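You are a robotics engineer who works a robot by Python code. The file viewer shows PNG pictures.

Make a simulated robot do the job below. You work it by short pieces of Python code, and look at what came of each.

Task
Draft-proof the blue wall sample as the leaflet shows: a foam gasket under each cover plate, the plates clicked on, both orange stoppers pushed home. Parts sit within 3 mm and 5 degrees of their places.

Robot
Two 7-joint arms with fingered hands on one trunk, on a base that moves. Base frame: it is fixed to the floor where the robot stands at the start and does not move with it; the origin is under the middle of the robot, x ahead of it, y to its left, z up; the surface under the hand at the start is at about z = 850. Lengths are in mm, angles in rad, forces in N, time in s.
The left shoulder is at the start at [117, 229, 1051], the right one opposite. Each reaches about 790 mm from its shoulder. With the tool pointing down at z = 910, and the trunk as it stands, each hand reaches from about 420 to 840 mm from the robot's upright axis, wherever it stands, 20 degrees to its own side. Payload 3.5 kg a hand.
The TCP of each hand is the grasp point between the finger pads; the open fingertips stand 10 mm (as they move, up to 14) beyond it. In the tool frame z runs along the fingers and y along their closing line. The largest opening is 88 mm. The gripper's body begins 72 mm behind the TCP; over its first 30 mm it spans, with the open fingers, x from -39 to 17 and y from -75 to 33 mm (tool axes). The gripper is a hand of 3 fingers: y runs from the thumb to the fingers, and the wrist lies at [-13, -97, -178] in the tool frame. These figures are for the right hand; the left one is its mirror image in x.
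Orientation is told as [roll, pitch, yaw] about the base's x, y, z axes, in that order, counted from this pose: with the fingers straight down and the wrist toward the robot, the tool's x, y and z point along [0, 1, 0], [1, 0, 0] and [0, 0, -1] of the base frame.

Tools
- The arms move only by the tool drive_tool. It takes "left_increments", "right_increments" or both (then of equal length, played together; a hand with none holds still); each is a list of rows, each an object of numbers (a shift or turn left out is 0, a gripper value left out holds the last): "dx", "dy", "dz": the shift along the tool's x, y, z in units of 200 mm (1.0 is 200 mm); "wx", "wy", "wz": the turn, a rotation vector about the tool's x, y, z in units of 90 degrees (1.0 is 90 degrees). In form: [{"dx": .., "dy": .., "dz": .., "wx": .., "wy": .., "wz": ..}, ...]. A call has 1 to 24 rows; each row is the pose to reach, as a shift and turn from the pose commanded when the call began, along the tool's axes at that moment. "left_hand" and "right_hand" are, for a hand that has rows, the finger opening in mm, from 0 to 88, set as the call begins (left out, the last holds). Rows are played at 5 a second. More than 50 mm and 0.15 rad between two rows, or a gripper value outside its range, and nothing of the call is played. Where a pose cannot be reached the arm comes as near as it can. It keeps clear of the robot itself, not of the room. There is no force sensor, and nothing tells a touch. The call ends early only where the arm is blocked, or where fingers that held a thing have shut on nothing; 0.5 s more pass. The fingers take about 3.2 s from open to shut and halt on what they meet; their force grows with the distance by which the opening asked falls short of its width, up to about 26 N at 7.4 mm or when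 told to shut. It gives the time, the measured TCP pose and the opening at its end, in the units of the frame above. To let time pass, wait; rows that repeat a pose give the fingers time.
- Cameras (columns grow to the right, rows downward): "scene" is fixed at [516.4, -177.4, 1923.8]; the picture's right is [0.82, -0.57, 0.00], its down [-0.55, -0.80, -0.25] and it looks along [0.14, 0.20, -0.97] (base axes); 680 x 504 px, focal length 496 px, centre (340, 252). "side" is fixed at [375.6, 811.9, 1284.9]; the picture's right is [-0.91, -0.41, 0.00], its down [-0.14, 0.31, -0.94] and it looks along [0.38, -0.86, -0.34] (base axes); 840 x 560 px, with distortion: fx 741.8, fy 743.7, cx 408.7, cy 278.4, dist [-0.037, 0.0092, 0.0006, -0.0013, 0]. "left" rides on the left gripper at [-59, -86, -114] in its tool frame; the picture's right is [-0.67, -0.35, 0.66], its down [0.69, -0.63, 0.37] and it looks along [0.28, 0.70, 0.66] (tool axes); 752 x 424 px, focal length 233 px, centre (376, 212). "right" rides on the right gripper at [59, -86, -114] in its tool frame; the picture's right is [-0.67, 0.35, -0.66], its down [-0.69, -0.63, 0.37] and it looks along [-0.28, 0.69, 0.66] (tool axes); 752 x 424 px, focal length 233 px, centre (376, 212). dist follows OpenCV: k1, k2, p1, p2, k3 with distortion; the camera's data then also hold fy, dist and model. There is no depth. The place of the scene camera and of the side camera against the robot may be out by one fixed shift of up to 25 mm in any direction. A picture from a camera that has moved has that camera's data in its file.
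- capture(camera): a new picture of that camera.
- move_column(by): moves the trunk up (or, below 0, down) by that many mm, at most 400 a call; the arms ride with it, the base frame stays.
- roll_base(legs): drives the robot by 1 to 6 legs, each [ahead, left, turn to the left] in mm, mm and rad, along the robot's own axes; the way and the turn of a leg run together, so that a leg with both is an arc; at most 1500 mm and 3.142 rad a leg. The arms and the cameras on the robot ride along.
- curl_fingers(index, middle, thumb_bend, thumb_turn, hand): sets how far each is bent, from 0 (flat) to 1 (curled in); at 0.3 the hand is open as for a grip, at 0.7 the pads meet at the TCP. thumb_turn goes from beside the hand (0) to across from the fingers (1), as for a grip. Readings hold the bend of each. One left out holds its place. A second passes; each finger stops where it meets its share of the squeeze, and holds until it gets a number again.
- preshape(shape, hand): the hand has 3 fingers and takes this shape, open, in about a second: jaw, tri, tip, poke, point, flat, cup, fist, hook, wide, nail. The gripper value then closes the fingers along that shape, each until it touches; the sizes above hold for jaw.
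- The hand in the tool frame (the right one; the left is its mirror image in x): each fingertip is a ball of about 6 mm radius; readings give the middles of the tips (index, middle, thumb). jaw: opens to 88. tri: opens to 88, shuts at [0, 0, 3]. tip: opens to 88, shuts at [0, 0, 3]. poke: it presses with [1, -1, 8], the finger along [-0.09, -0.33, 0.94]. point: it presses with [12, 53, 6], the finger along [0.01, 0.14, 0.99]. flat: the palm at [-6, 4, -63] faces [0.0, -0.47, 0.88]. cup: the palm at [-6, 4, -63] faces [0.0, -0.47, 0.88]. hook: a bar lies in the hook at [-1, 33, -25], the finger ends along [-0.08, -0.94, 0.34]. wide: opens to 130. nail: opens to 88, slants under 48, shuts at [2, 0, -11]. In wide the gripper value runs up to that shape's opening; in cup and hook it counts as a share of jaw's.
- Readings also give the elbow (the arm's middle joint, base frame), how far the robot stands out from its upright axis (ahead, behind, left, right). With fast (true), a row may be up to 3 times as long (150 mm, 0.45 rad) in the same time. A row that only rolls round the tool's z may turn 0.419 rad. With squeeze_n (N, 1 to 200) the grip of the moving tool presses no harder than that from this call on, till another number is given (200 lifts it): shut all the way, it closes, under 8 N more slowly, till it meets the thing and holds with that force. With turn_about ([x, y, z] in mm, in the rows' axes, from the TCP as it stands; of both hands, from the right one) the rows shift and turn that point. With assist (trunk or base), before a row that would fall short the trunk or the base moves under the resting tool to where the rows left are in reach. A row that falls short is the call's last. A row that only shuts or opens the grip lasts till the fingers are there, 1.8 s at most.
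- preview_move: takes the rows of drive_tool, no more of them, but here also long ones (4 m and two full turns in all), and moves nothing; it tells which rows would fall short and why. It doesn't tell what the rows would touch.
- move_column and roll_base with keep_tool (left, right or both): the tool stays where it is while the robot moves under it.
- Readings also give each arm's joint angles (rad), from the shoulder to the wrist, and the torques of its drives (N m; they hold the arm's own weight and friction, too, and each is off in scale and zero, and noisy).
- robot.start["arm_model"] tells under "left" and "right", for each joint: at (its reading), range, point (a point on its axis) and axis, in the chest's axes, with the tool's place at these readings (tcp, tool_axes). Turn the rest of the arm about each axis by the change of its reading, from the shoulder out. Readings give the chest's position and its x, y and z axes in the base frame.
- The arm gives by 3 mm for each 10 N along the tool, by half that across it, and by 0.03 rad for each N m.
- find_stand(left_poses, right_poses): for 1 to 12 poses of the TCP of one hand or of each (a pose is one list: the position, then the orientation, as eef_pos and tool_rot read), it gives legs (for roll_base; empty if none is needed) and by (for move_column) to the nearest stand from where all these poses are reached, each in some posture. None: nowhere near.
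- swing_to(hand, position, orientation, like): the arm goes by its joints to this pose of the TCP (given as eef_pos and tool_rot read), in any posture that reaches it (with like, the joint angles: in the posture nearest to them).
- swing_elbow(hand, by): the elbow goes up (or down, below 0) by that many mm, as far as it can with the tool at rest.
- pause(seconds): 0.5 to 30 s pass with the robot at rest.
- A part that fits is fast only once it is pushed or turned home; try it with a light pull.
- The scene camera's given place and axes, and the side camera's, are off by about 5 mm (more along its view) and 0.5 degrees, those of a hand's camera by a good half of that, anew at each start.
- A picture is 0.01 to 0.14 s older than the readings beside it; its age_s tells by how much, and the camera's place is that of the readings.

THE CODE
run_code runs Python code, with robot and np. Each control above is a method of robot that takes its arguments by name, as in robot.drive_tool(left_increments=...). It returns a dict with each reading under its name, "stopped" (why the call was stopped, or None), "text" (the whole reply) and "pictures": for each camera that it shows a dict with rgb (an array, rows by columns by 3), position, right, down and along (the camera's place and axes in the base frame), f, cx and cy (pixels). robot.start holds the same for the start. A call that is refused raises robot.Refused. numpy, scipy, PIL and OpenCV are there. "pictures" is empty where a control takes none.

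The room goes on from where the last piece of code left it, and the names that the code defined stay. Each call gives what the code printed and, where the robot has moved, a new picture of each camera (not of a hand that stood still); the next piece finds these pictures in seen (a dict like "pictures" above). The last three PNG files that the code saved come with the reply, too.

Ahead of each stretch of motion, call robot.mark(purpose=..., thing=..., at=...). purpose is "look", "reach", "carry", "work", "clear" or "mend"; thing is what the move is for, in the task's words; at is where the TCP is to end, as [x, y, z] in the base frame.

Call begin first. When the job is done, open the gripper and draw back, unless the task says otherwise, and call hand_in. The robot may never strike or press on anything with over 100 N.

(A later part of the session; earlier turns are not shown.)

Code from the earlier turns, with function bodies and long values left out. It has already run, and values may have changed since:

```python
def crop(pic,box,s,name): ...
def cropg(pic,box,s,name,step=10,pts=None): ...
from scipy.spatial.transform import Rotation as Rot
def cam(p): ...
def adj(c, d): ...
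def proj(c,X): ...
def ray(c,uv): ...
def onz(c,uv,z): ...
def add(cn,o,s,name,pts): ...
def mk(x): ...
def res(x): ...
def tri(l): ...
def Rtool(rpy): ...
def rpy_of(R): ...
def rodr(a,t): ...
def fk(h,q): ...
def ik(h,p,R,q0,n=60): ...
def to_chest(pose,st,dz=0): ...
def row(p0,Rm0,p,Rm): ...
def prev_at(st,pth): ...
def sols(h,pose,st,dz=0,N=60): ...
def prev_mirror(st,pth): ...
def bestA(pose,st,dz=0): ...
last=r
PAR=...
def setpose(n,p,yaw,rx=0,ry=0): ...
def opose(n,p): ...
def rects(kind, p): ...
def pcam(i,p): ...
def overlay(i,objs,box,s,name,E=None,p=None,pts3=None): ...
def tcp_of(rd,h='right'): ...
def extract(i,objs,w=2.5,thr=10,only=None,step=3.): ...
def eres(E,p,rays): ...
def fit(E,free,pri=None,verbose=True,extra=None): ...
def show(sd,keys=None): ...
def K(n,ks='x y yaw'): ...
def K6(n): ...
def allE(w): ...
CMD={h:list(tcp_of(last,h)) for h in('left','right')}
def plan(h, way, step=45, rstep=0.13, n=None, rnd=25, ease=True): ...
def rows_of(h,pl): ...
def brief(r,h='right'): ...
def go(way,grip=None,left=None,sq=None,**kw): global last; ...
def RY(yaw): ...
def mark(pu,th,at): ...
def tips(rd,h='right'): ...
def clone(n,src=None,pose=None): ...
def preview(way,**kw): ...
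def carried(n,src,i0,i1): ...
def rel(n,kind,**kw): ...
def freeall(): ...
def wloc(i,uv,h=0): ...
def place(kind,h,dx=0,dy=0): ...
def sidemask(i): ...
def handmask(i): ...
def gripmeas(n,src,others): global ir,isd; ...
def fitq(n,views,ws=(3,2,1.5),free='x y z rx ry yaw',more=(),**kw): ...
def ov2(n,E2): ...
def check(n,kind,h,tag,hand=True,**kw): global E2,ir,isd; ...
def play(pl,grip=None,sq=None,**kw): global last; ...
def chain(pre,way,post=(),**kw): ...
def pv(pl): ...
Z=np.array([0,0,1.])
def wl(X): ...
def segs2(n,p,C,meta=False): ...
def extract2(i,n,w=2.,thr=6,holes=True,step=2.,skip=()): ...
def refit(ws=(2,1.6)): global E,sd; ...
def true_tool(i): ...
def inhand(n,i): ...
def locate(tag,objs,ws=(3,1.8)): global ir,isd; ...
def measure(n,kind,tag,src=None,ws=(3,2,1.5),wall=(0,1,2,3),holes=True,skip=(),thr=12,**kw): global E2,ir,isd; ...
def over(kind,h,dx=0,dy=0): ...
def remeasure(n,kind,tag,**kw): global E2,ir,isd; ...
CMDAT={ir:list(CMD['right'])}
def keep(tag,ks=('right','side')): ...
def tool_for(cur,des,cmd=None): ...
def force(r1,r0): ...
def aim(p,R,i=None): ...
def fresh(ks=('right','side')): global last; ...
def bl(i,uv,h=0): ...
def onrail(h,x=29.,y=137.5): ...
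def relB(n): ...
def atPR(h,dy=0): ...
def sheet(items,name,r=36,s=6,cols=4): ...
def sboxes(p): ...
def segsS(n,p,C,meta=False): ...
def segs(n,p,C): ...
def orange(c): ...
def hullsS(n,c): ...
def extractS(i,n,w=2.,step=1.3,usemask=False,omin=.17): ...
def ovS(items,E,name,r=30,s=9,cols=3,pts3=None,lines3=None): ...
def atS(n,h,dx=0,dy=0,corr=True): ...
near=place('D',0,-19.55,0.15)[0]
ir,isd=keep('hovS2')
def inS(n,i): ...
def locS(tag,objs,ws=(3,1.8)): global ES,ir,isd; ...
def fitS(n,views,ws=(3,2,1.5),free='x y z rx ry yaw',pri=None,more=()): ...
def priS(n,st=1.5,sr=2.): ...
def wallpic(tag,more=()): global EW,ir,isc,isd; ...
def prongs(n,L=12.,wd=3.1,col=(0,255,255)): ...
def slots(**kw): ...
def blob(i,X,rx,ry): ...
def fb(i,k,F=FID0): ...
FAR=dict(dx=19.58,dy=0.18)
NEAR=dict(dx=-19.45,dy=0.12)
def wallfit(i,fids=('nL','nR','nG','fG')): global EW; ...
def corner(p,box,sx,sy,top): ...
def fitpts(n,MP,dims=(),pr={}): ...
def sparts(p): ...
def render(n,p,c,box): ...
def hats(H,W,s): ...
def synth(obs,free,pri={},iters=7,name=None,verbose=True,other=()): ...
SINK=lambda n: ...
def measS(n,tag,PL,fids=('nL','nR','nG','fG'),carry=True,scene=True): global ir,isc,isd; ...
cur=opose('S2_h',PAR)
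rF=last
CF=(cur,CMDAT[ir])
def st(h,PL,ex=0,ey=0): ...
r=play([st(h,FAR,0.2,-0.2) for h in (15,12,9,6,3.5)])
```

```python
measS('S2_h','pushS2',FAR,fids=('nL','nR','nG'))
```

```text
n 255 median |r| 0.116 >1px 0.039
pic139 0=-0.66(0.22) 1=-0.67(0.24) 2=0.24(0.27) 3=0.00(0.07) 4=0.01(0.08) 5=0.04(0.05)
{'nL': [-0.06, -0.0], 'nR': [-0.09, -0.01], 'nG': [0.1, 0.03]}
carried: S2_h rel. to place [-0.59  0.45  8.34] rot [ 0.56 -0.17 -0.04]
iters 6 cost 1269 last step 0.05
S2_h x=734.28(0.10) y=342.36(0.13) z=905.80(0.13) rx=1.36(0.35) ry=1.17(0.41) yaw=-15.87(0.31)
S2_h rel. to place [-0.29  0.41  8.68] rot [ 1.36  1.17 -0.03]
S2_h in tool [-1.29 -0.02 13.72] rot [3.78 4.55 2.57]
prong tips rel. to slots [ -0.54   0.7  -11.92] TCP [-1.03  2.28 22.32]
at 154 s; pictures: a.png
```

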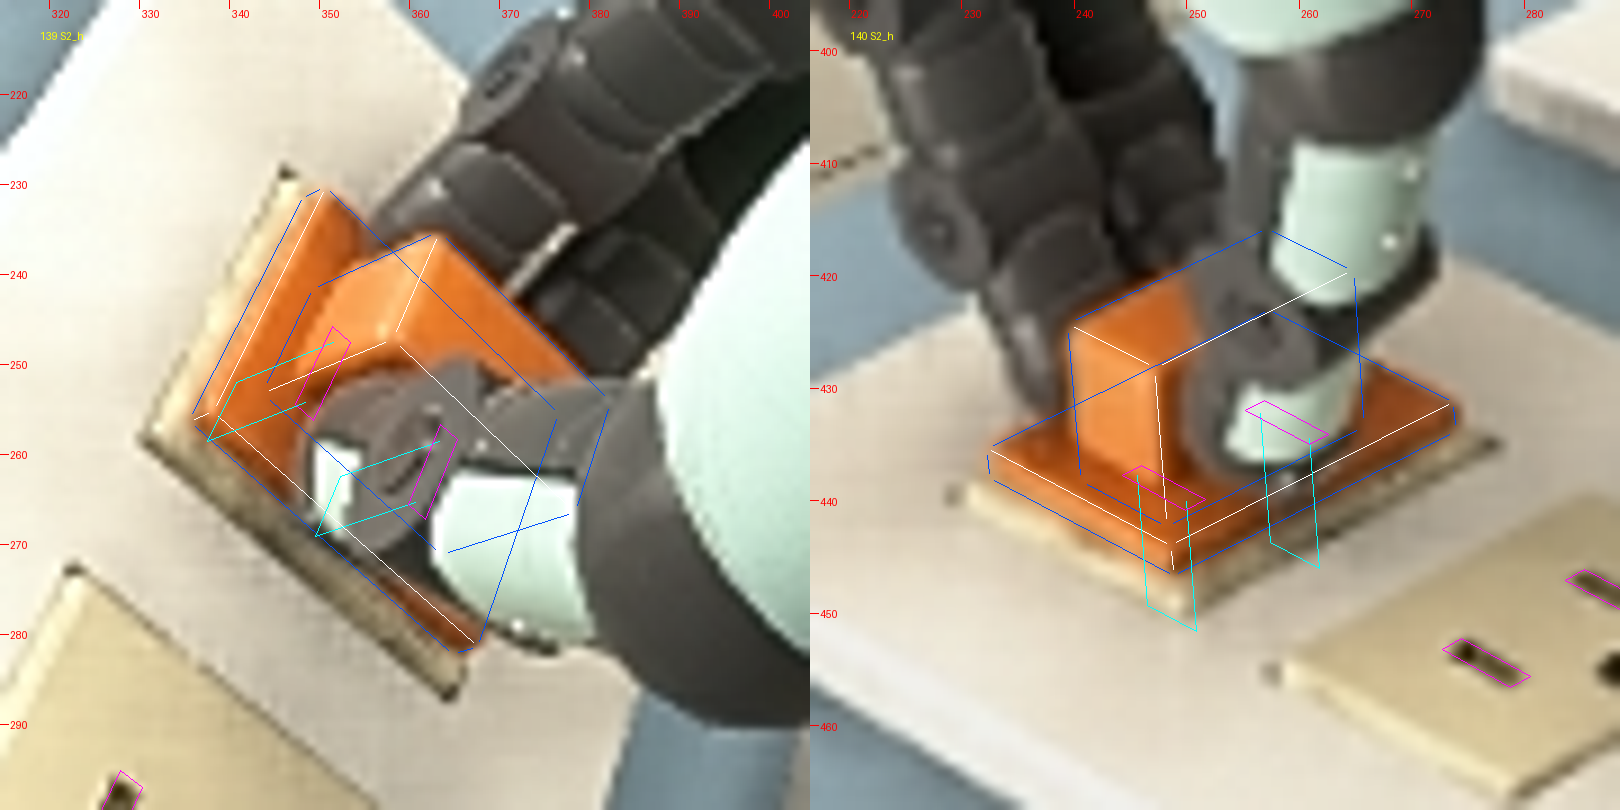

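```python
r=play([st(h,FAR,0.2,-0.2) for h in (6.5,9,10.8)]); force(r,rF)
```

```text
t 154.5 stopped None pos [734.2 343.8 921.1] rpy [ -2.23  -3.32 -18.22] err [ 0.05 -0.34 -0.52] [ 0.27 -0.25 -0.03] w 6.6 tips [[4.8, 9.1, 4.7], [-9.2, 11.3, 3.5], [0.3, -10.0, 1.9]] 
   q [2.164, 0.18, -1.461, 1.065, 1.96, -2.154, 2.571] tau [15.51, 4.91, 5.02, -0.95, 0.1, -0.4, -0.02] elbow [590.6, 81.9, 1108.3] chest [242.0, 125.9, 1030.2]
force on hand [ 4.22  2.53 -2.22]
at 155 s; pictures: scene, side
```

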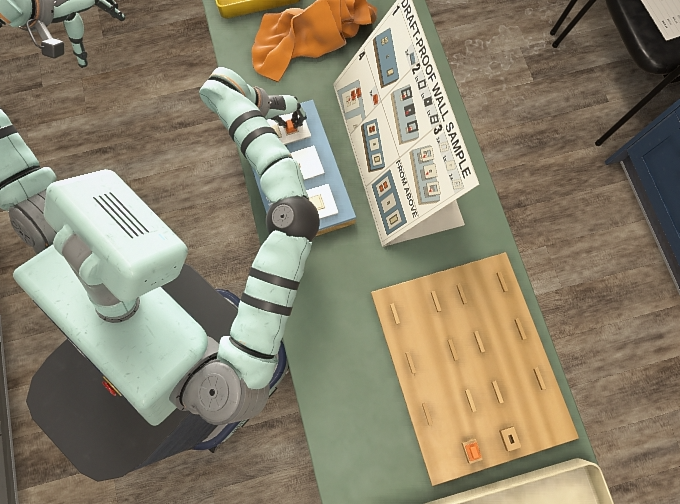

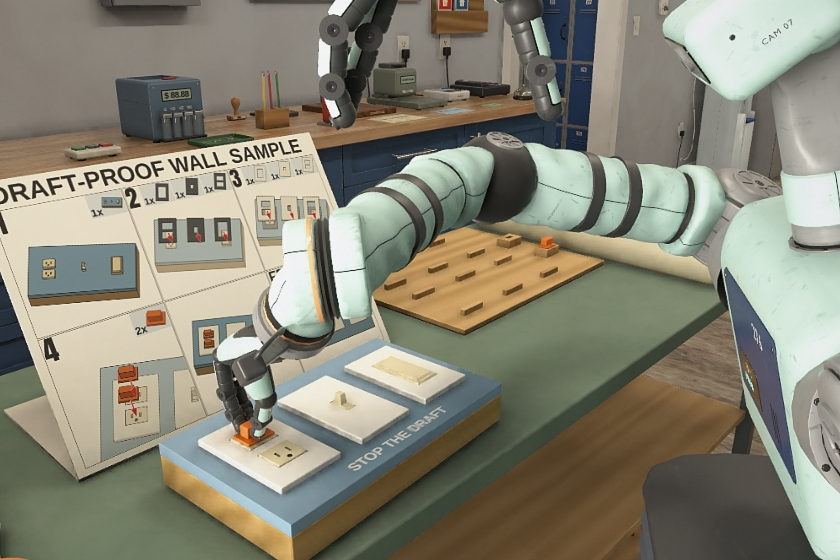

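```python
measS('S2_h','pullS2',FAR,fids=('nL','nR','nG'),carry=False)
```

```text
n 260 median |r| 0.105 >1px 0.031
pic142 0=-0.00(0.22) 1=-0.37(0.24) 2=-0.59(0.27) 3=0.04(0.07) 4=-0.00(0.08) 5=0.02(0.05)
{'nL': [-0.08, -0.03], 'nR': [-0.07, -0.01], 'nG': [0.11, 0.03]}
iters 8 cost 1287 last step 0.04
S2_h x=734.49(0.10) y=341.96(0.13) z=905.51(0.13) rx=1.39(0.33) ry=1.15(0.38) yaw=-15.76(0.29)
S2_h rel. to place [0.02 0.08 8.39] rot [1.39 1.15 0.07]
S2_h in tool [-1.5   0.22 14.28] rot [3.85 4.37 2.7 ]
prong tips rel. to slots [ -0.22   0.37 -12.21] TCP [-0.93  2.2  22.56]
at 155 s; pictures: a.png
```

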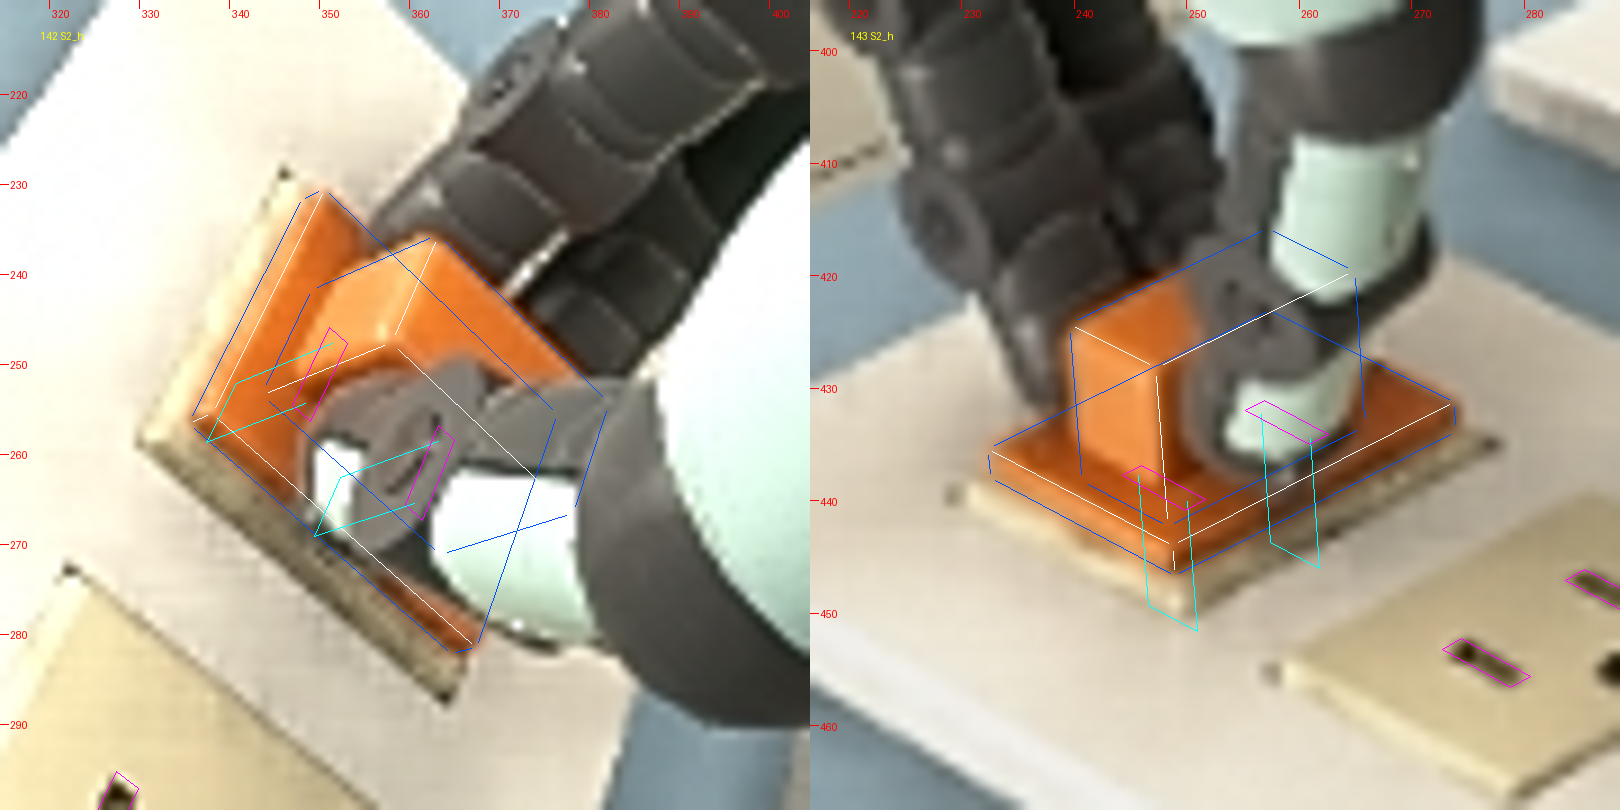

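```python
r=play([st(12.0,FAR,0.3,-0.1)]); force(r,rF); fresh(('right','side','scene')); measS('S2_h','pullS2b',FAR,fids=('nL','nR','nG'),carry=False)
```

```text
t 154.9 stopped None pos [734.3 343.9 920.8] rpy [ -2.29  -3.32 -18.22] err [ 0.02 -0.31 -2.02] [ 0.22 -0.23 -0.03] w 6.7 tips [[3.9, 9.5, 3.5], [-9.0, 9.9, 3.7], [0.3, -10.0, 1.9]] 
   q [2.166, 0.176, -1.461, 1.059, 1.96, -2.154, 2.567] tau [16.42, 6.27, 5.76, -1.73, -0.72, -0.69, 0.02] elbow [590.6, 81.9, 1108.3] chest [242.3, 125.8, 1030.3]
force on hand [ 1.29  1.2  -4.43]
n 258 median |r| 0.118 >1px 0.047
pic145 0=0.17(0.22) 1=-0.07(0.24) 2=-0.79(0.27) 3=0.09(0.07) 4=-0.03(0.08) 5=-0.01(0.06)
{'nL': [-0.07, -0.01], 'nR': [-0.08, 0.02], 'nG': [0.11, -0.0]}
iters 4 cost 1290 last step 0.04
S2_h x=734.42(0.10) y=342.05(0.13) z=905.55(0.13) rx=1.60(0.33) ry=1.44(0.37) yaw=-15.59(0.30)
S2_h rel. to place [-0.07  0.16  8.43] rot [1.6  1.44 0.24]
S2_h in tool [-1.45  0.19 14.4 ] rot [4.16 4.6  2.93]
prong tips rel. to slots [ -0.37   0.49 -12.16] TCP [-0.98  2.25 22.72]
at 155 s; pictures: scene, side, a.png
```

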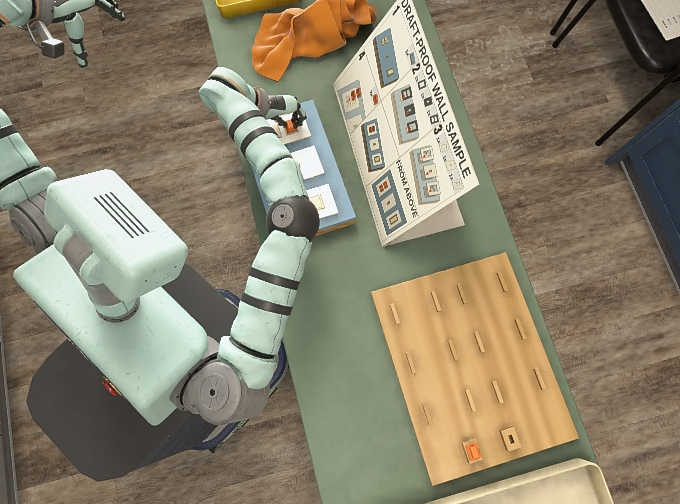

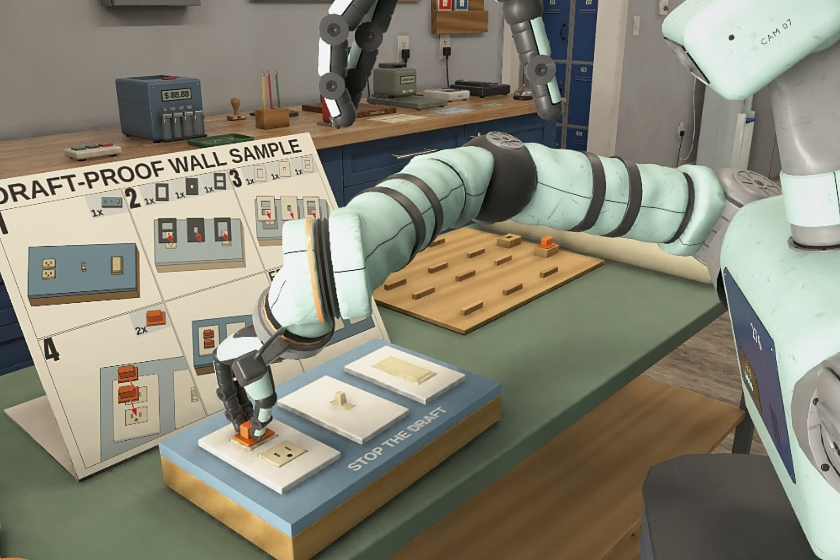

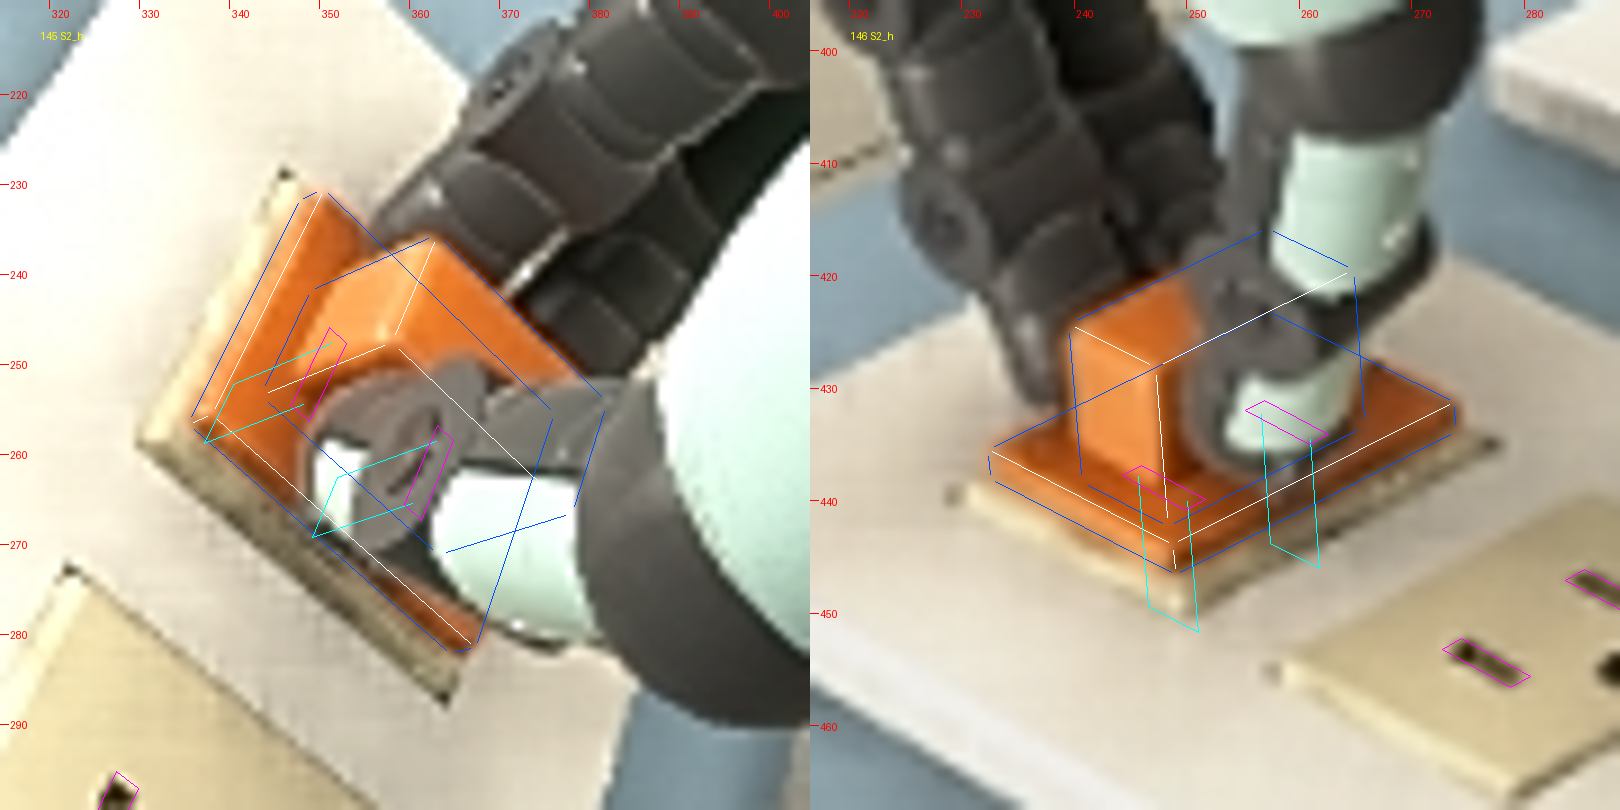

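```python
clone('S2_p','S2_h'); IWS=133
p,R=CMD['right']; IFREE=126; YS=-18.05
hov=atS('S1_0',31,0,0.3)
op=(p-Z*0.5,R)
sv=CMD['right']; CMD['right']=list(op)
pl=chain([(p+Z*8,R)],[(p+np.array([-2,-8,22.]),R),(p+np.array([-10,-70,28.]),RY(-17)),([690,-10,950],RY(-17.5)),(hov[0]+np.array([2,22,26.]),hov[1]),(hov[0]+Z*9,hov[1])],post=[hov],rnd=24)
CMD['right']=sv
print(np.array([x[0] for x in pl]).round(0))
if pv([op]+pl):
    mark('clear','first orange stopper',p+Z*20); play([op],grip=27,sq=200)
    mark('reach','second orange stopper',atS('S1_0',13.6)[0]); play(pl)
```

```text
[[ 734.  344.  931.]
 [ 732.  329.  943.]
 [ 726.  287.  949.]
 [ 721.  243.  951.]
 [ 715.  200.  951.]
 [ 710.  156.  950.]
 [ 705.  112.  950.]
 [ 699.   68.  950.]
 [ 694.   25.  950.]
 [ 689.  -19.  949.]
 [ 685.  -63.  947.]
 [ 681. -107.  945.]
 [ 677. -151.  943.]
 [ 673. -194.  941.]
 [ 669. -238.  939.]
 [ 665. -282.  937.]
 [ 661. -326.  934.]
 [ 657. -370.  932.]
 [ 653. -411.  925.]
 [ 652. -430.  913.]
 [ 652. -430.  904.]]
22 every row is in reach
t 156.0 stopped None pos [734.  343.4 922.9] rpy [ -2.29  -3.32 -18.22] err [-0.28 -0.81  0.58] [ 0.22 -0.23 -0.03] w 26.5 tips [[5.2, 18.6, 4.3], [-9.0, 20.0, 3.2], [-0.3, -19.4, 1.8]] 
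   q [2.166, 0.176, -1.459, 1.056, 1.962, -2.155, 2.566] tau [14.38, 5.99, 4.61, -1.22, -0.42, -0.26, 0.05] elbow [590.5, 84.4, 1105.2] chest [240.6, 126.7, 1030.6]
t 161.3 stopped None pos [ 651.4 -429.   904.3] rpy [ -0.29  -0.23 -18.05] err [-0.42  0.58 -0.09] [-0.05 -0.17  0.03] w 26.9 tips [[5.2, 18.6, 4.3], [-9.0, 20.0, 3.2], [-0.3, -19.4, 1.8]] 
   q [1.957, 2.56, -1.798, 1.927, 1.801, -1.061, 0.653] tau [-1.52, -2.02, 6.41, -0.73, -0.14, 0.29, 0.08] elbow [268.9, -375.4, 1092.0] chest [239.5, 124.9, 1031.4]
at 161 s; pictures: scene, right, side
```

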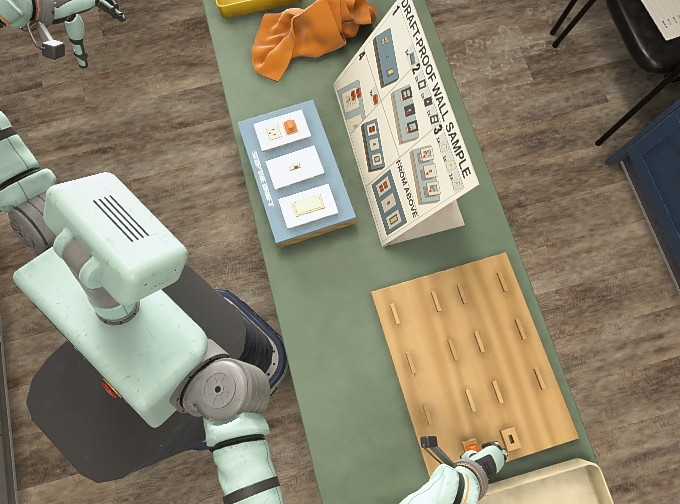

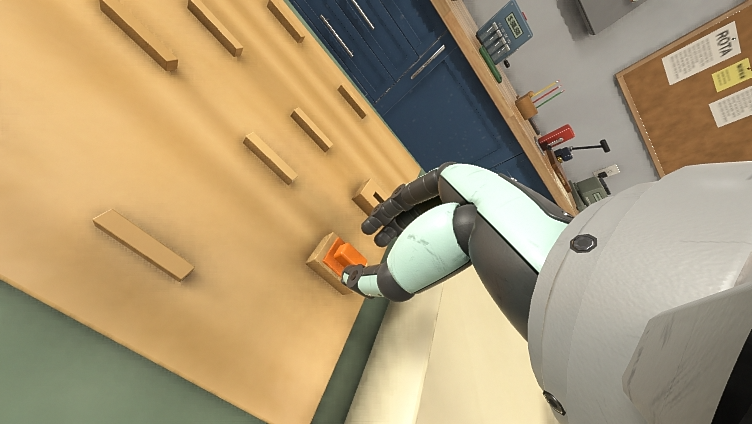

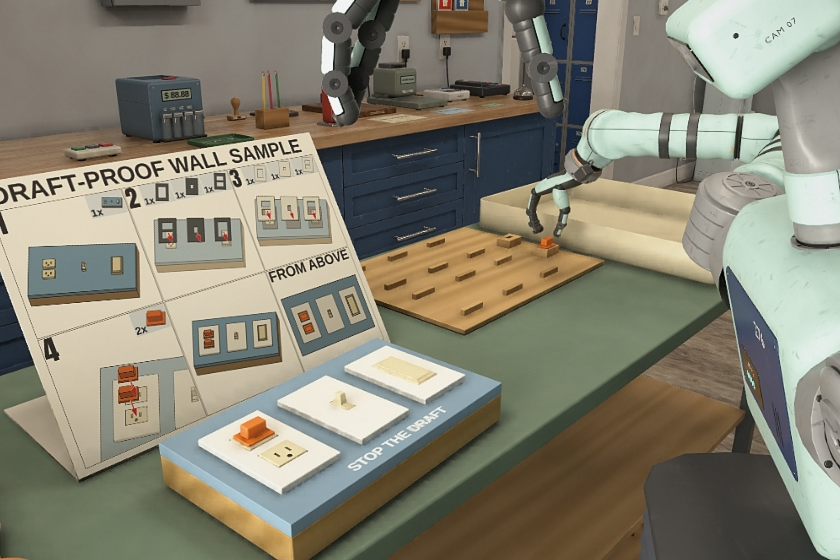

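```python
locS('hovS1',['S1_0'],ws=(4,2.5,1.8)); inS('S1_0',ir); print(true_tool(ir)[0],CMDAT[ir][0])
clone('S1t_0','S1_0'); synth([(ir,'S1t_0')],K('S1t_0','x y yaw'),iters=10); inS('S1t_0',ir)
ovS([(ir,'S1t_0',40),(isd,'S1_0',25)],[],'a.png',r=40,s=9,pts3=tips(last))
```

```text
pic148 0=1.05(0.33) 1=0.43(0.29) 2=-1.47(0.18) 3=0.07(0.08) 4=-0.01(0.10) 5=-0.02(0.06)
S1_0 in tool [-2.2   0.94 31.22] rot [ 0.33  0.11 -0.06]
[ 650.79 -429.26  904.57] [ 651.82 -429.58  904.39]
iters 4 cost 403 last step 0.02
S1t_0 x=651.21(0.07) y=-431.16(0.07) yaw=-17.54(0.40)
S1t_0 in tool [-1.5   0.92 31.21] rot [0.33 0.11 0.42]
at 161 s; pictures: a.png
```

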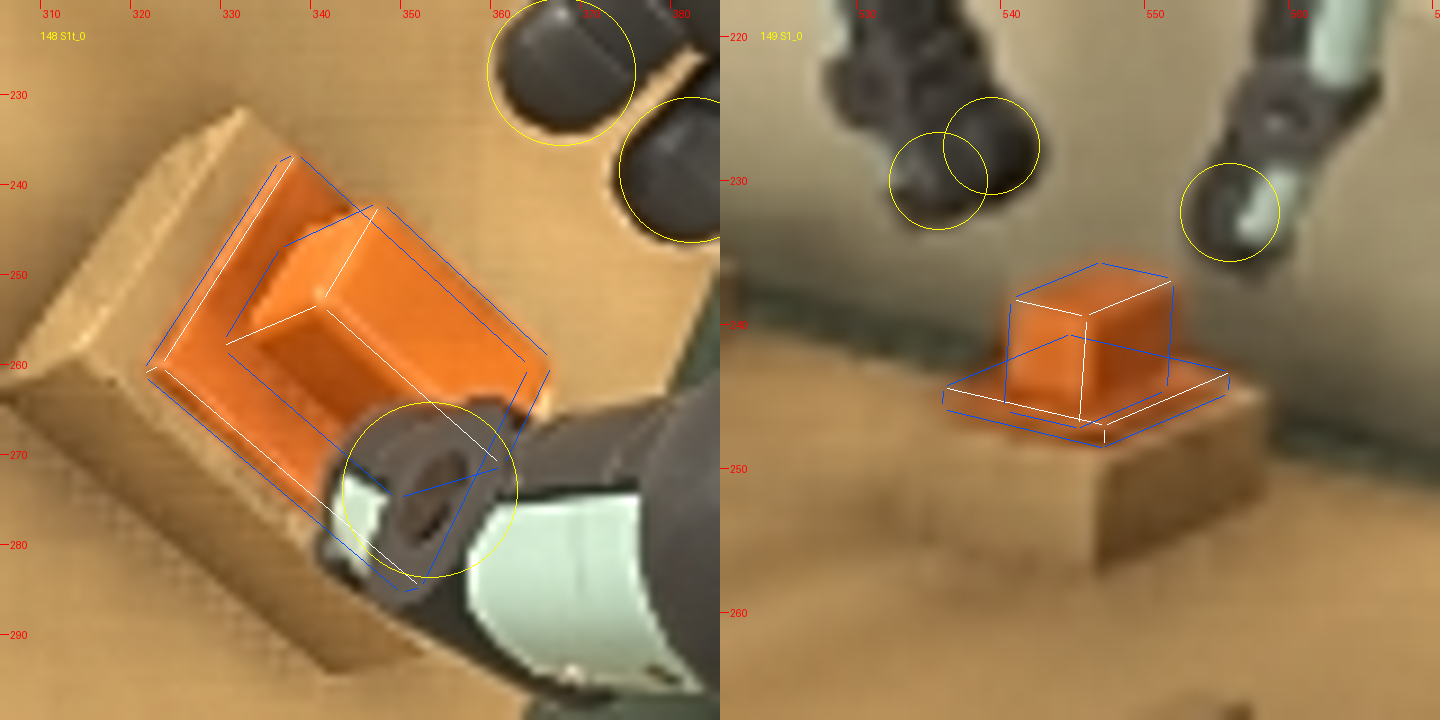

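```python
IFREE=ir; r0=last
r=play([atS('S1t_0',h,-0.3,0.0) for h in (24.5,18,13.7)]); force(r,r0)
fresh(); locS('atS1',['S1_0']); clone('S1t_0','S1_0'); synth([(ir,'S1t_0')],K('S1t_0','x y yaw'),iters=6); v,e=inS('S1t_0',ir)
if -3.2<v[0]<0 and abs(v[1])<1.6 and 12.5<v[2]<15.2:
    p,R=CMD['right']; g=(p-Z*(v[2]-13.8),R); r0=last
    r1=play([g,g],grip=0,sq=12); force(r1,r0)
    if last['right_gripper_width']>13: r1=play([g])
    mark('carry','second orange stopper',near+Z*22)
    r2=play([(g[0]+Z*h,R) for h in (3,9,16,23)]); force(r2,r0)
```

```text
t 162.1 stopped None pos [ 651.4 -430.5  887. ] rpy [ -0.29  -0.23 -18.05] err [-0.94 -0.35  0.11] [-0.4  -0.17  0.13] w 26.9 tips [[5.2, 18.6, 4.3], [-9.0, 20.0, 3.2], [-0.3, -19.4, 1.8]] 
   q [1.958, 2.557, -1.855, 1.925, 1.758, -0.997, 0.639] tau [-0.92, -1.88, 6.34, -0.78, -0.08, 0.22, 0.04] elbow [269.0, -373.3, 1089.8] chest [239.6, 124.8, 1031.4]
force on hand [ 0.29 -0.22 -0.49]
pic150 0=0.94(0.29) 1=-0.75(0.27) 2=-1.08(0.17) 3=0.07(0.08) 4=0.09(0.09) 5=0.01(0.07)
iters 3 cost 476 last step 0.05
S1t_0 x=650.92(0.06) y=-431.52(0.05) yaw=-17.50(0.33)
S1t_0 in tool [-0.11 -0.03 14.21] rot [0.15 0.11 0.46]
t 163.6 stopped None pos [ 653.2 -431.6  887.4] rpy [ -0.29  -0.23 -18.05] err [ 0.86 -1.45  0.92] [-0.4  -0.17  0.13] w 6.3 tips [[6.0, 8.7, 3.2], [-8.8, 9.6, 2.4], [-1.4, -10.9, 1.9]] 
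   q [1.958, 2.555, -1.857, 1.925, 1.754, -0.995, 0.642] tau [-1.85, -1.07, 5.46, -0.06, 0.0, -0.01, 0.06] elbow [267.9, -375.9, 1090.5] chest [239.8, 124.8, 1031.4]
force on hand [ 3.08 -1.22  0.62]
t 164.8 stopped None pos [ 652.1 -431.2  909.6] rpy [ -0.29  -0.11 -18.05] err [-0.24 -1.05  0.12] [-0.37 -0.06  0.13] w 6.8 tips [[6.8, 7.6, 4.1], [-9.8, 9.0, 3.2], [-0.7, -11.6, 1.7]] 
   q [1.93, 2.555, -1.77, 1.916, 1.826, -1.061, 0.642] tau [-1.21, -1.5, 6.33, -0.91, -0.11, 0.27, 0.04] elbow [269.5, -374.5, 1098.3] chest [239.6, 124.9, 1031.4]
force on hand [ 0.54  0.28 -0.27]
at 165 s; pictures: scene, right, side
```

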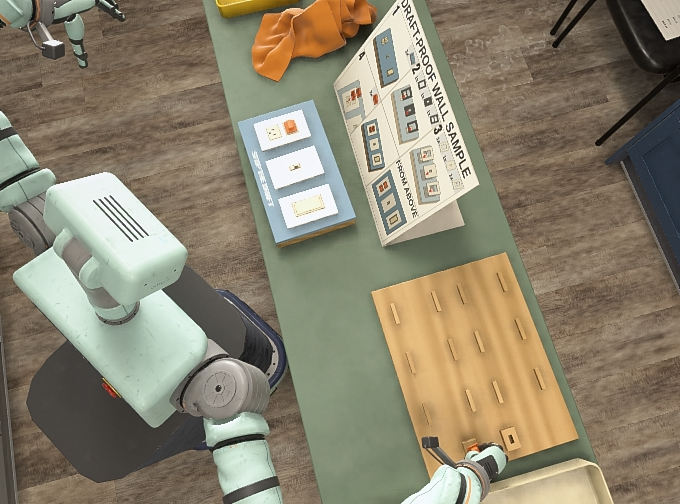

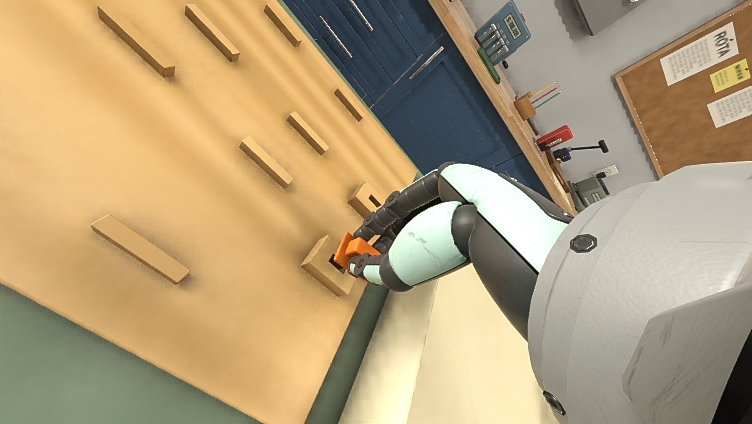

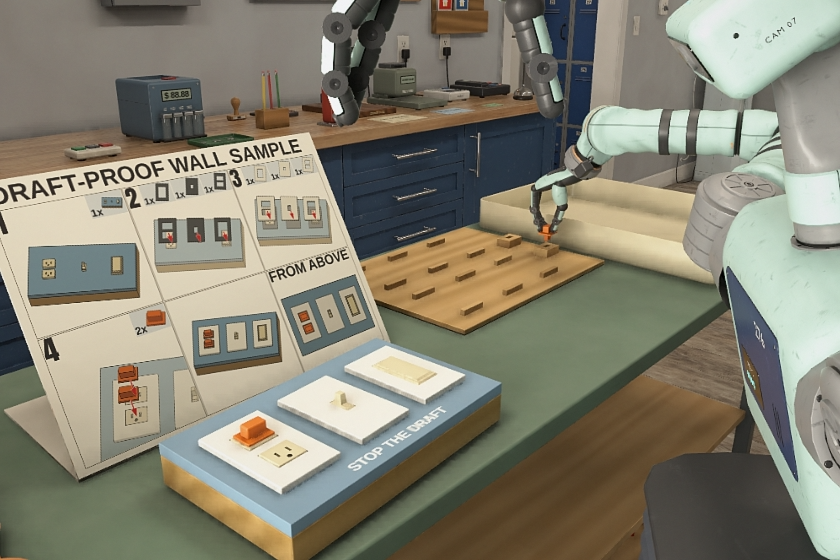

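```python
i0=ir; locS('liftS1',[]); carried('S1_h','S1t_0',i0,ir)
SK=SINK; SINK=None
for _ in range(2): synth([(ir,'S1_h'),(isd,'S1_h')],K('S1_h','x y z rx ry yaw'),pri=priS('S1_h',1.2,5),iters=12)
SINK=SK; inS('S1_h',ir)
ovS([(ir,'S1_h',40),(isd,'S1_h',22)],[],'a.png',r=40,s=10,lines3=prongs('S1_h'))
tt=true_tool(ir); cur=opose('S1_h',PAR)
hov=tool_for(cur,place('D',26.5,NEAR['dx']-0.3,NEAR['dy']-0.3),cmd=tt)
p,R=CMD['right']
pl=chain([(p+np.array([0,5,14.]),R)],[(p+np.array([4,50,42.]),R),([688,-10,962],RY(-17)),(np.r_[hov[0][:2]+[-2,-80],957],hov[1]),(np.r_[hov[0][:2]+[-2,-12],949],hov[1]),(hov[0]+Z*5,hov[1])],post=[hov],rnd=22,step=44)
print(np.array([x[0] for x in pl]).round(0)[-6:])
print(robot.preview_move(right_increments=rows_of('right',pl+[(hov[0]-Z*25,hov[1])]))['text'])
```

```text
pic152 0=-0.19(0.38) 1=1.56(0.54) 2=0.86(0.30) 3=0.24(0.08) 4=0.04(0.10) 5=0.16(0.09)
iters 12 cost 966 last step 0.08
S1_h x=649.68(0.15) y=-429.97(0.14) z=895.19(0.19) rx=4.61(0.45) ry=0.63(0.48) yaw=-9.09(0.31)
iters 10 cost 984 last step 0.04
S1_h x=649.24(0.13) y=-429.49(0.12) z=895.91(0.17) rx=4.99(0.46) ry=0.83(0.49) yaw=-9.24(0.32)
S1_h in tool [ 0.99 -2.5  11.97] rot [5.37 0.62 8.76]
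[[694. 201. 958.]
 [696. 245. 957.]
 [697. 289. 955.]
 [697. 332. 948.]
 [699. 351. 941.]
 [699. 351. 936.]]
right hand would fall short: row 20 (row 20: the arm would meet the robot's body; short by 23.0 mm and 0.0 rad; another posture of the arm reaches the last pose; with assist the robot looks for a place from which the rows are in reach)
right fingertips at the last pose, as now bent (base frame): [[709.0, 354.0, 906.0], [702.0, 338.0, 909.0], [687.0, 355.0, 909.0]]
at 165 s; pictures: scene, side, a.png
```

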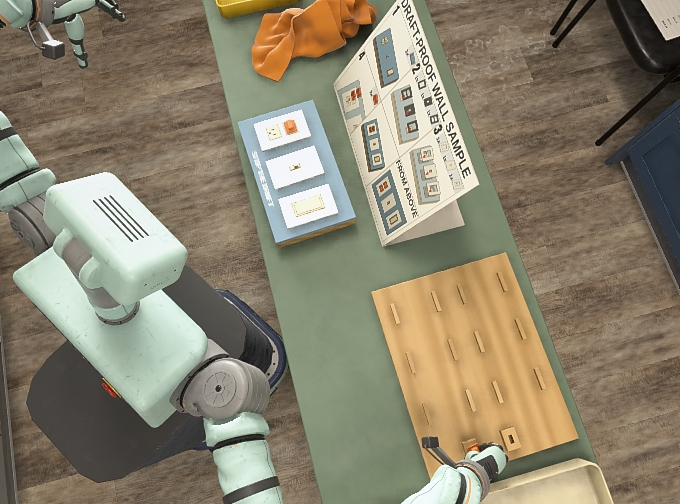

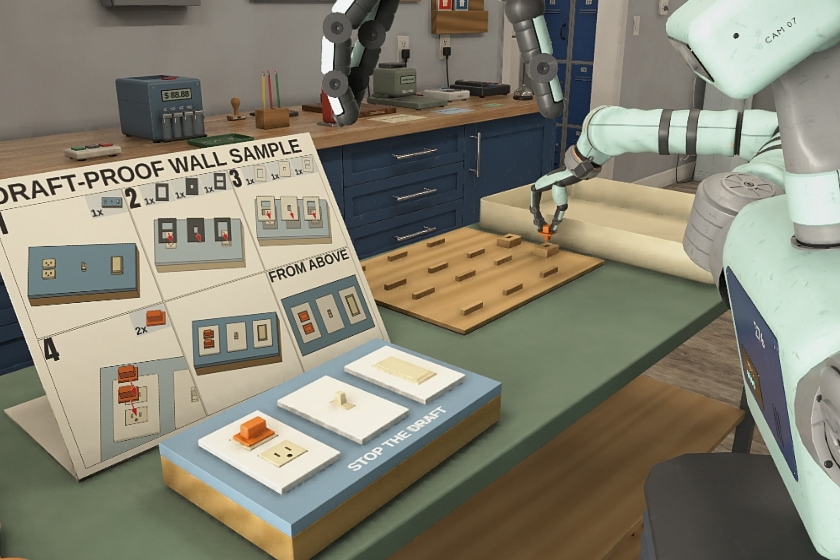

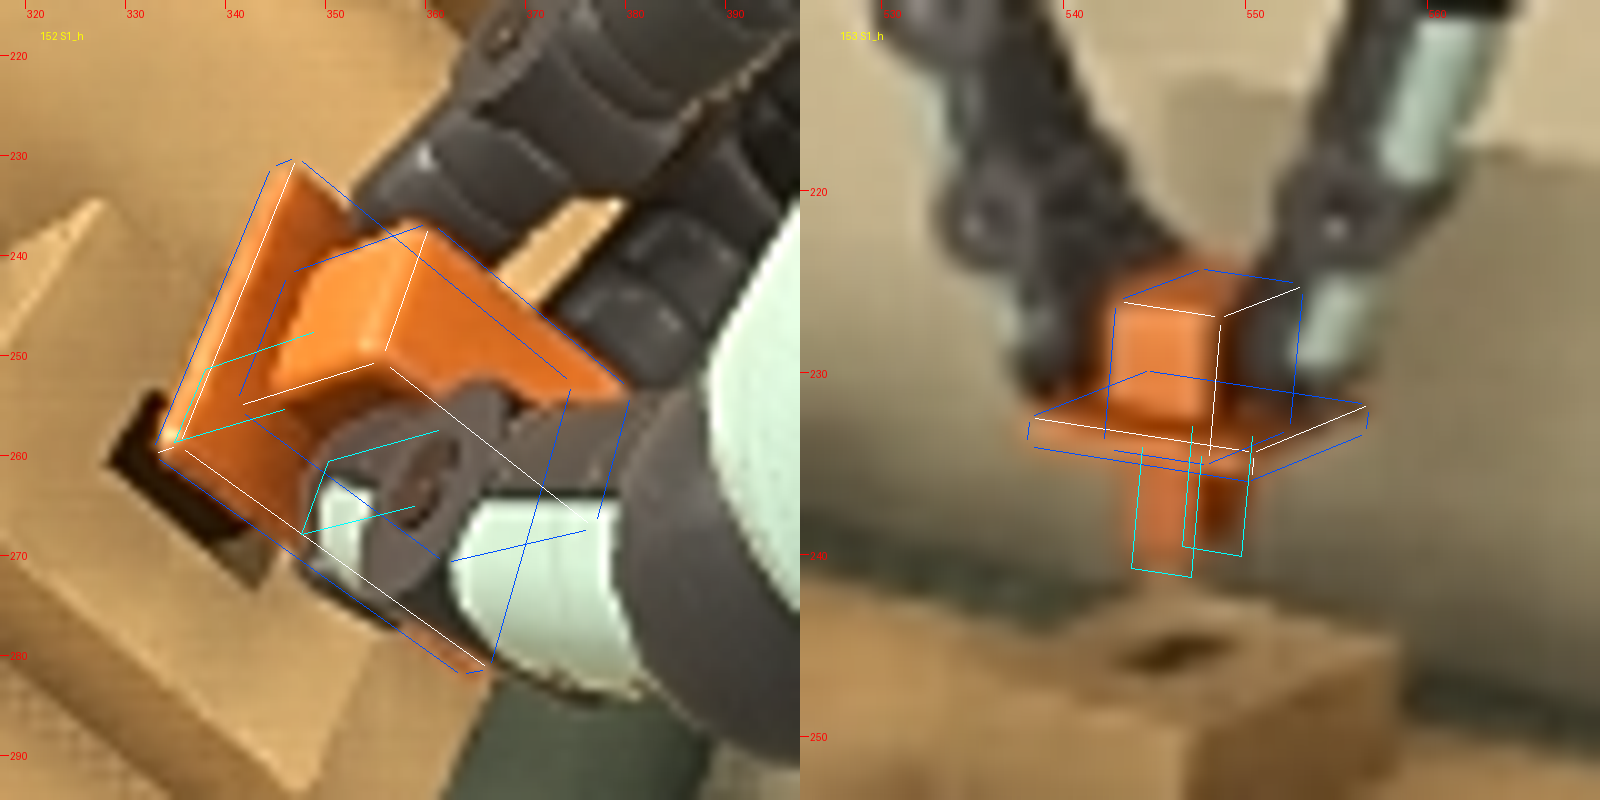

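```python
SINK=None
def inhand_only(n,i,v,e):
    tp,TR=true_tool(i); clone(n,pose=(tp+TR@np.array(v,float),TR@RY(0).T@Rot.from_euler('xyz',e,degrees=True).as_matrix()))
    pr=priS(n,2,8); pr[n+'.z']=(PAR[n+'.z'],.25); synth([(i,n)],K(n,'x y z rx ry yaw'),pri=pr,iters=20,verbose=False); return inS(n,i)
for i in (128,130,133): inhand_only('Sx',i,[-1.3,-.4,13.9],[2.8,3.2,2.4])
v,e=inhand_only('S1_h',ir,[0,-1,13.9],[5,1,8.5]); SINK=SK
ovS([(128,'Sx',40),(ir,'S1_h',40)],[],'a.png',r=40,s=10)
print([ (j['range']) for j in robot.start['arm_model']['right']['joints']] if 'joints' in robot.start['arm_model']['right'] else robot.start['arm_model']['right'].keys())
cur=opose('S1_h',PAR)
hov=tool_for(cur,place('D',26.5,NEAR['dx']-0.3,NEAR['dy']-0.3),cmd=tt)
def tryp(name,way):
    pl=chain([(p+np.array([0,5,14.]),R)],way,post=[hov],rnd=22,step=46)
    try: print(name,len(pl),robot.preview_move(right_increments=rows_of('right',pl+[(hov[0]-Z*24,hov[1])]))['text'].split('\n')[0][:230])
    except robot.Refused as ex: print(name,'refused',ex)
    return pl
endw=[(np.r_[hov[0][:2]+[-2,-12],944],hov[1]),(hov[0]+Z*3,hov[1])]
plA=tryp('A',[(p+np.array([10,50,42.]),R),([715,-10,962],RY(-17)),(np.r_[hov[0][:2]+[6,-80],952],RY(-17))]+endw)
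plB=tryp('B',[(p+np.array([10,50,42.]),R),([700,-10,990],RY(5)),(np.r_[hov[0][:2]+[6,-80],955],RY(-12))]+endw)
plC=tryp('C',[(p+np.array([0,50,30.]),R),([660,-10,945],RY(-30)),(np.r_[hov[0][:2]+[6,-80],950],hov[1])]+endw)
```

```text
Sx in tool [-2.49 -1.54 13.86] rot [ 0.27  2.65 -2.34]
Sx in tool [-1.41 -0.24 14.16] rot [2.56 3.54 2.2 ]
Sx in tool [-1.32 -0.28 14.07] rot [2.91 3.34 2.46]
S1_h in tool [ 0.15 -1.23 13.92] rot [4.49 1.5  9.03]
dict_keys(['at', 'range', 'point', 'axis', 'slides', 'tcp', 'tool_axes'])
A 21 right hand would fall short: row 20 (row 20: the arm would meet the robot's body; short by 16.0 mm and 0.017 rad; another posture of the arm reaches the last pose; with assist the robot looks for a place from which the rows are in
B 21 right hand would fall short: row 20 (row 20: the arm would meet the robot's body; short by 19.0 mm and 0.017 rad; another posture of the arm reaches the last pose; with assist the robot looks for a place from which the rows are in
C 21 right hand would fall short: row 20 (row 20: the arm would meet the robot's body; short by 23.0 mm and 0.0 rad; another posture of the arm reaches the last pose; with assist the robot looks for a place from which the rows are in r
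at 165 s; pictures: scene, side, a.png
```

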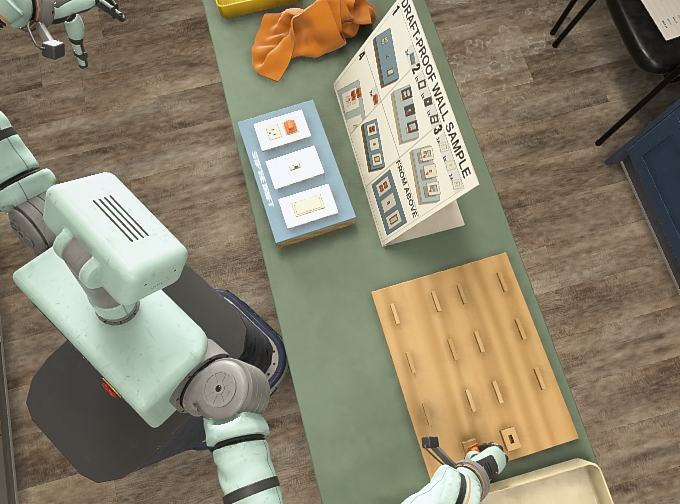

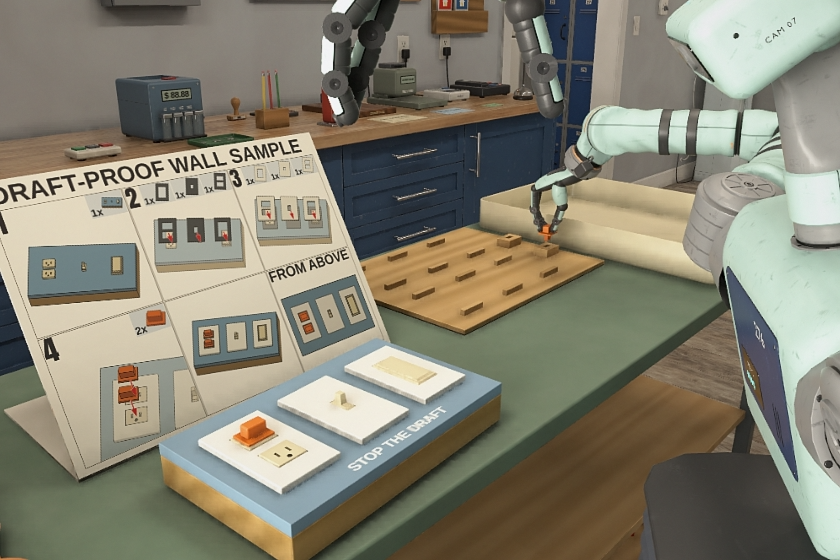

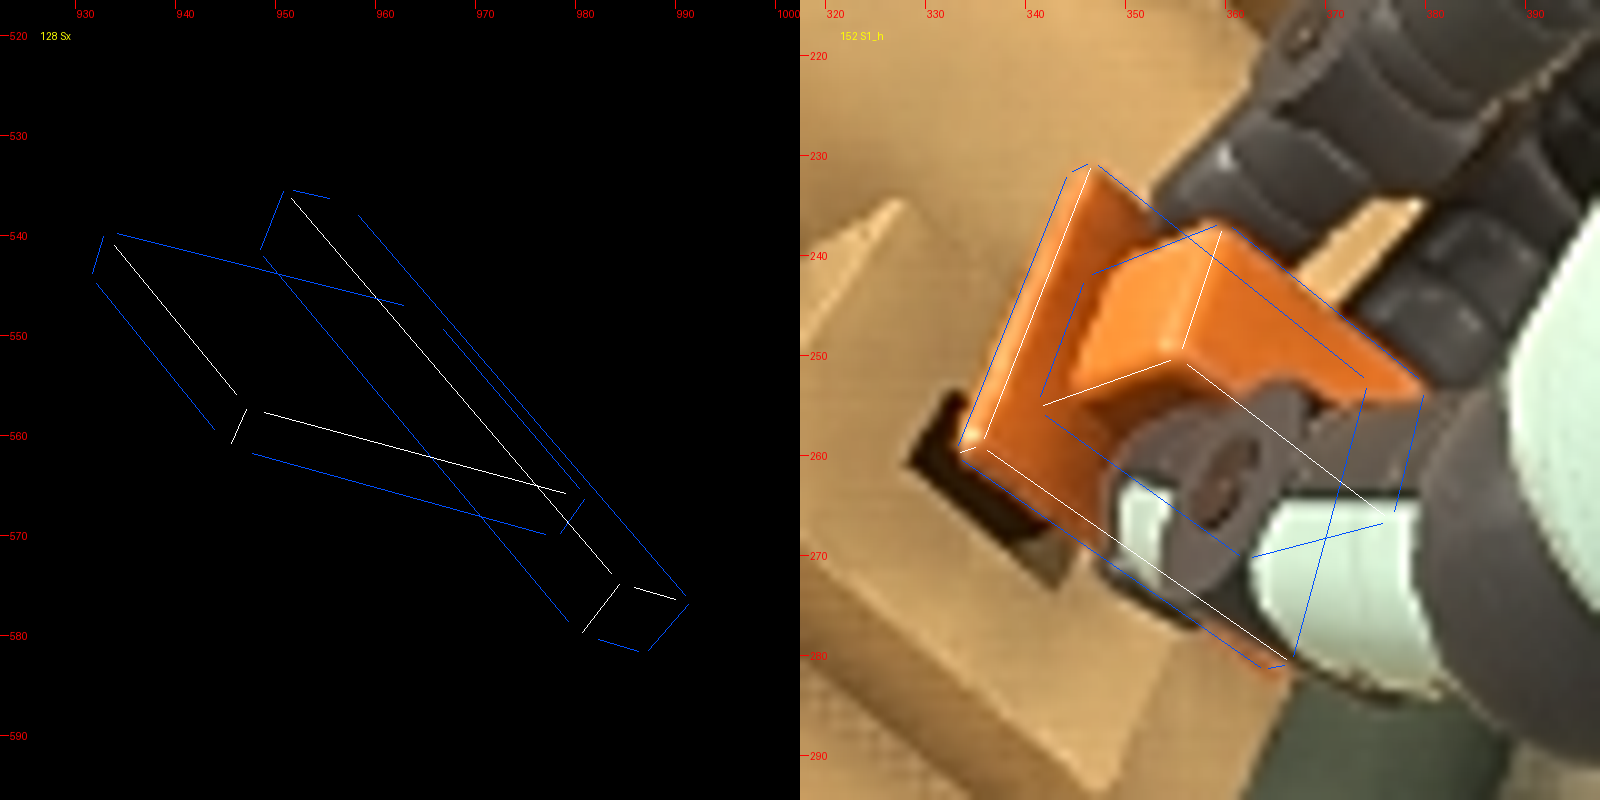

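```python
hd=last['robot x, y, heading'][2]; LEFT=np.array([-np.sin(hd),np.cos(hd),0])
def carry_path(hov,off=np.zeros(3)):
    p,R=CMD['right']; h=hov[0]+off
    return chain([(p+np.array([0,8,12.]),R)],[(p+np.array([5,60,40.]),R),(np.array([688,-10,962])+off,RY(-20)),(np.r_[h[:2]+[-2,-80],957],hov[1]),(np.r_[h[:2]+[-2,-12],950],hov[1]),(h+Z*5,hov[1])],post=[(h,hov[1])],rnd=22,step=44)
for sh in (50,70,90):
    for e_ in ([4.5,1.5,9],[8,4,15]):
        c_=(tt[0]+tt[1]@v,tt[1]@RY(0).T@Rot.from_euler('xyz',e_,degrees=True).as_matrix())
        h_=tool_for(c_,place('D',28,**NEAR),cmd=tt); pl=carry_path(h_,-sh*LEFT)
        print(sh,e_,len(pl),robot.preview_move(right_increments=rows_of('right',pl+[(pl[-1][0]-Z*26,h_[1])]))['text'].split('\n')[0][:140])
```

```text
50 [4.5, 1.5, 9] 20 every row is in reach
50 [8, 4, 15] 20 every row is in reach
70 [4.5, 1.5, 9] 20 every row is in reach
70 [8, 4, 15] 20 every row is in reach
90 [4.5, 1.5, 9] 19 every row is in reach
90 [8, 4, 15] 19 every row is in reach
at 165 s; pictures: scene, side
```

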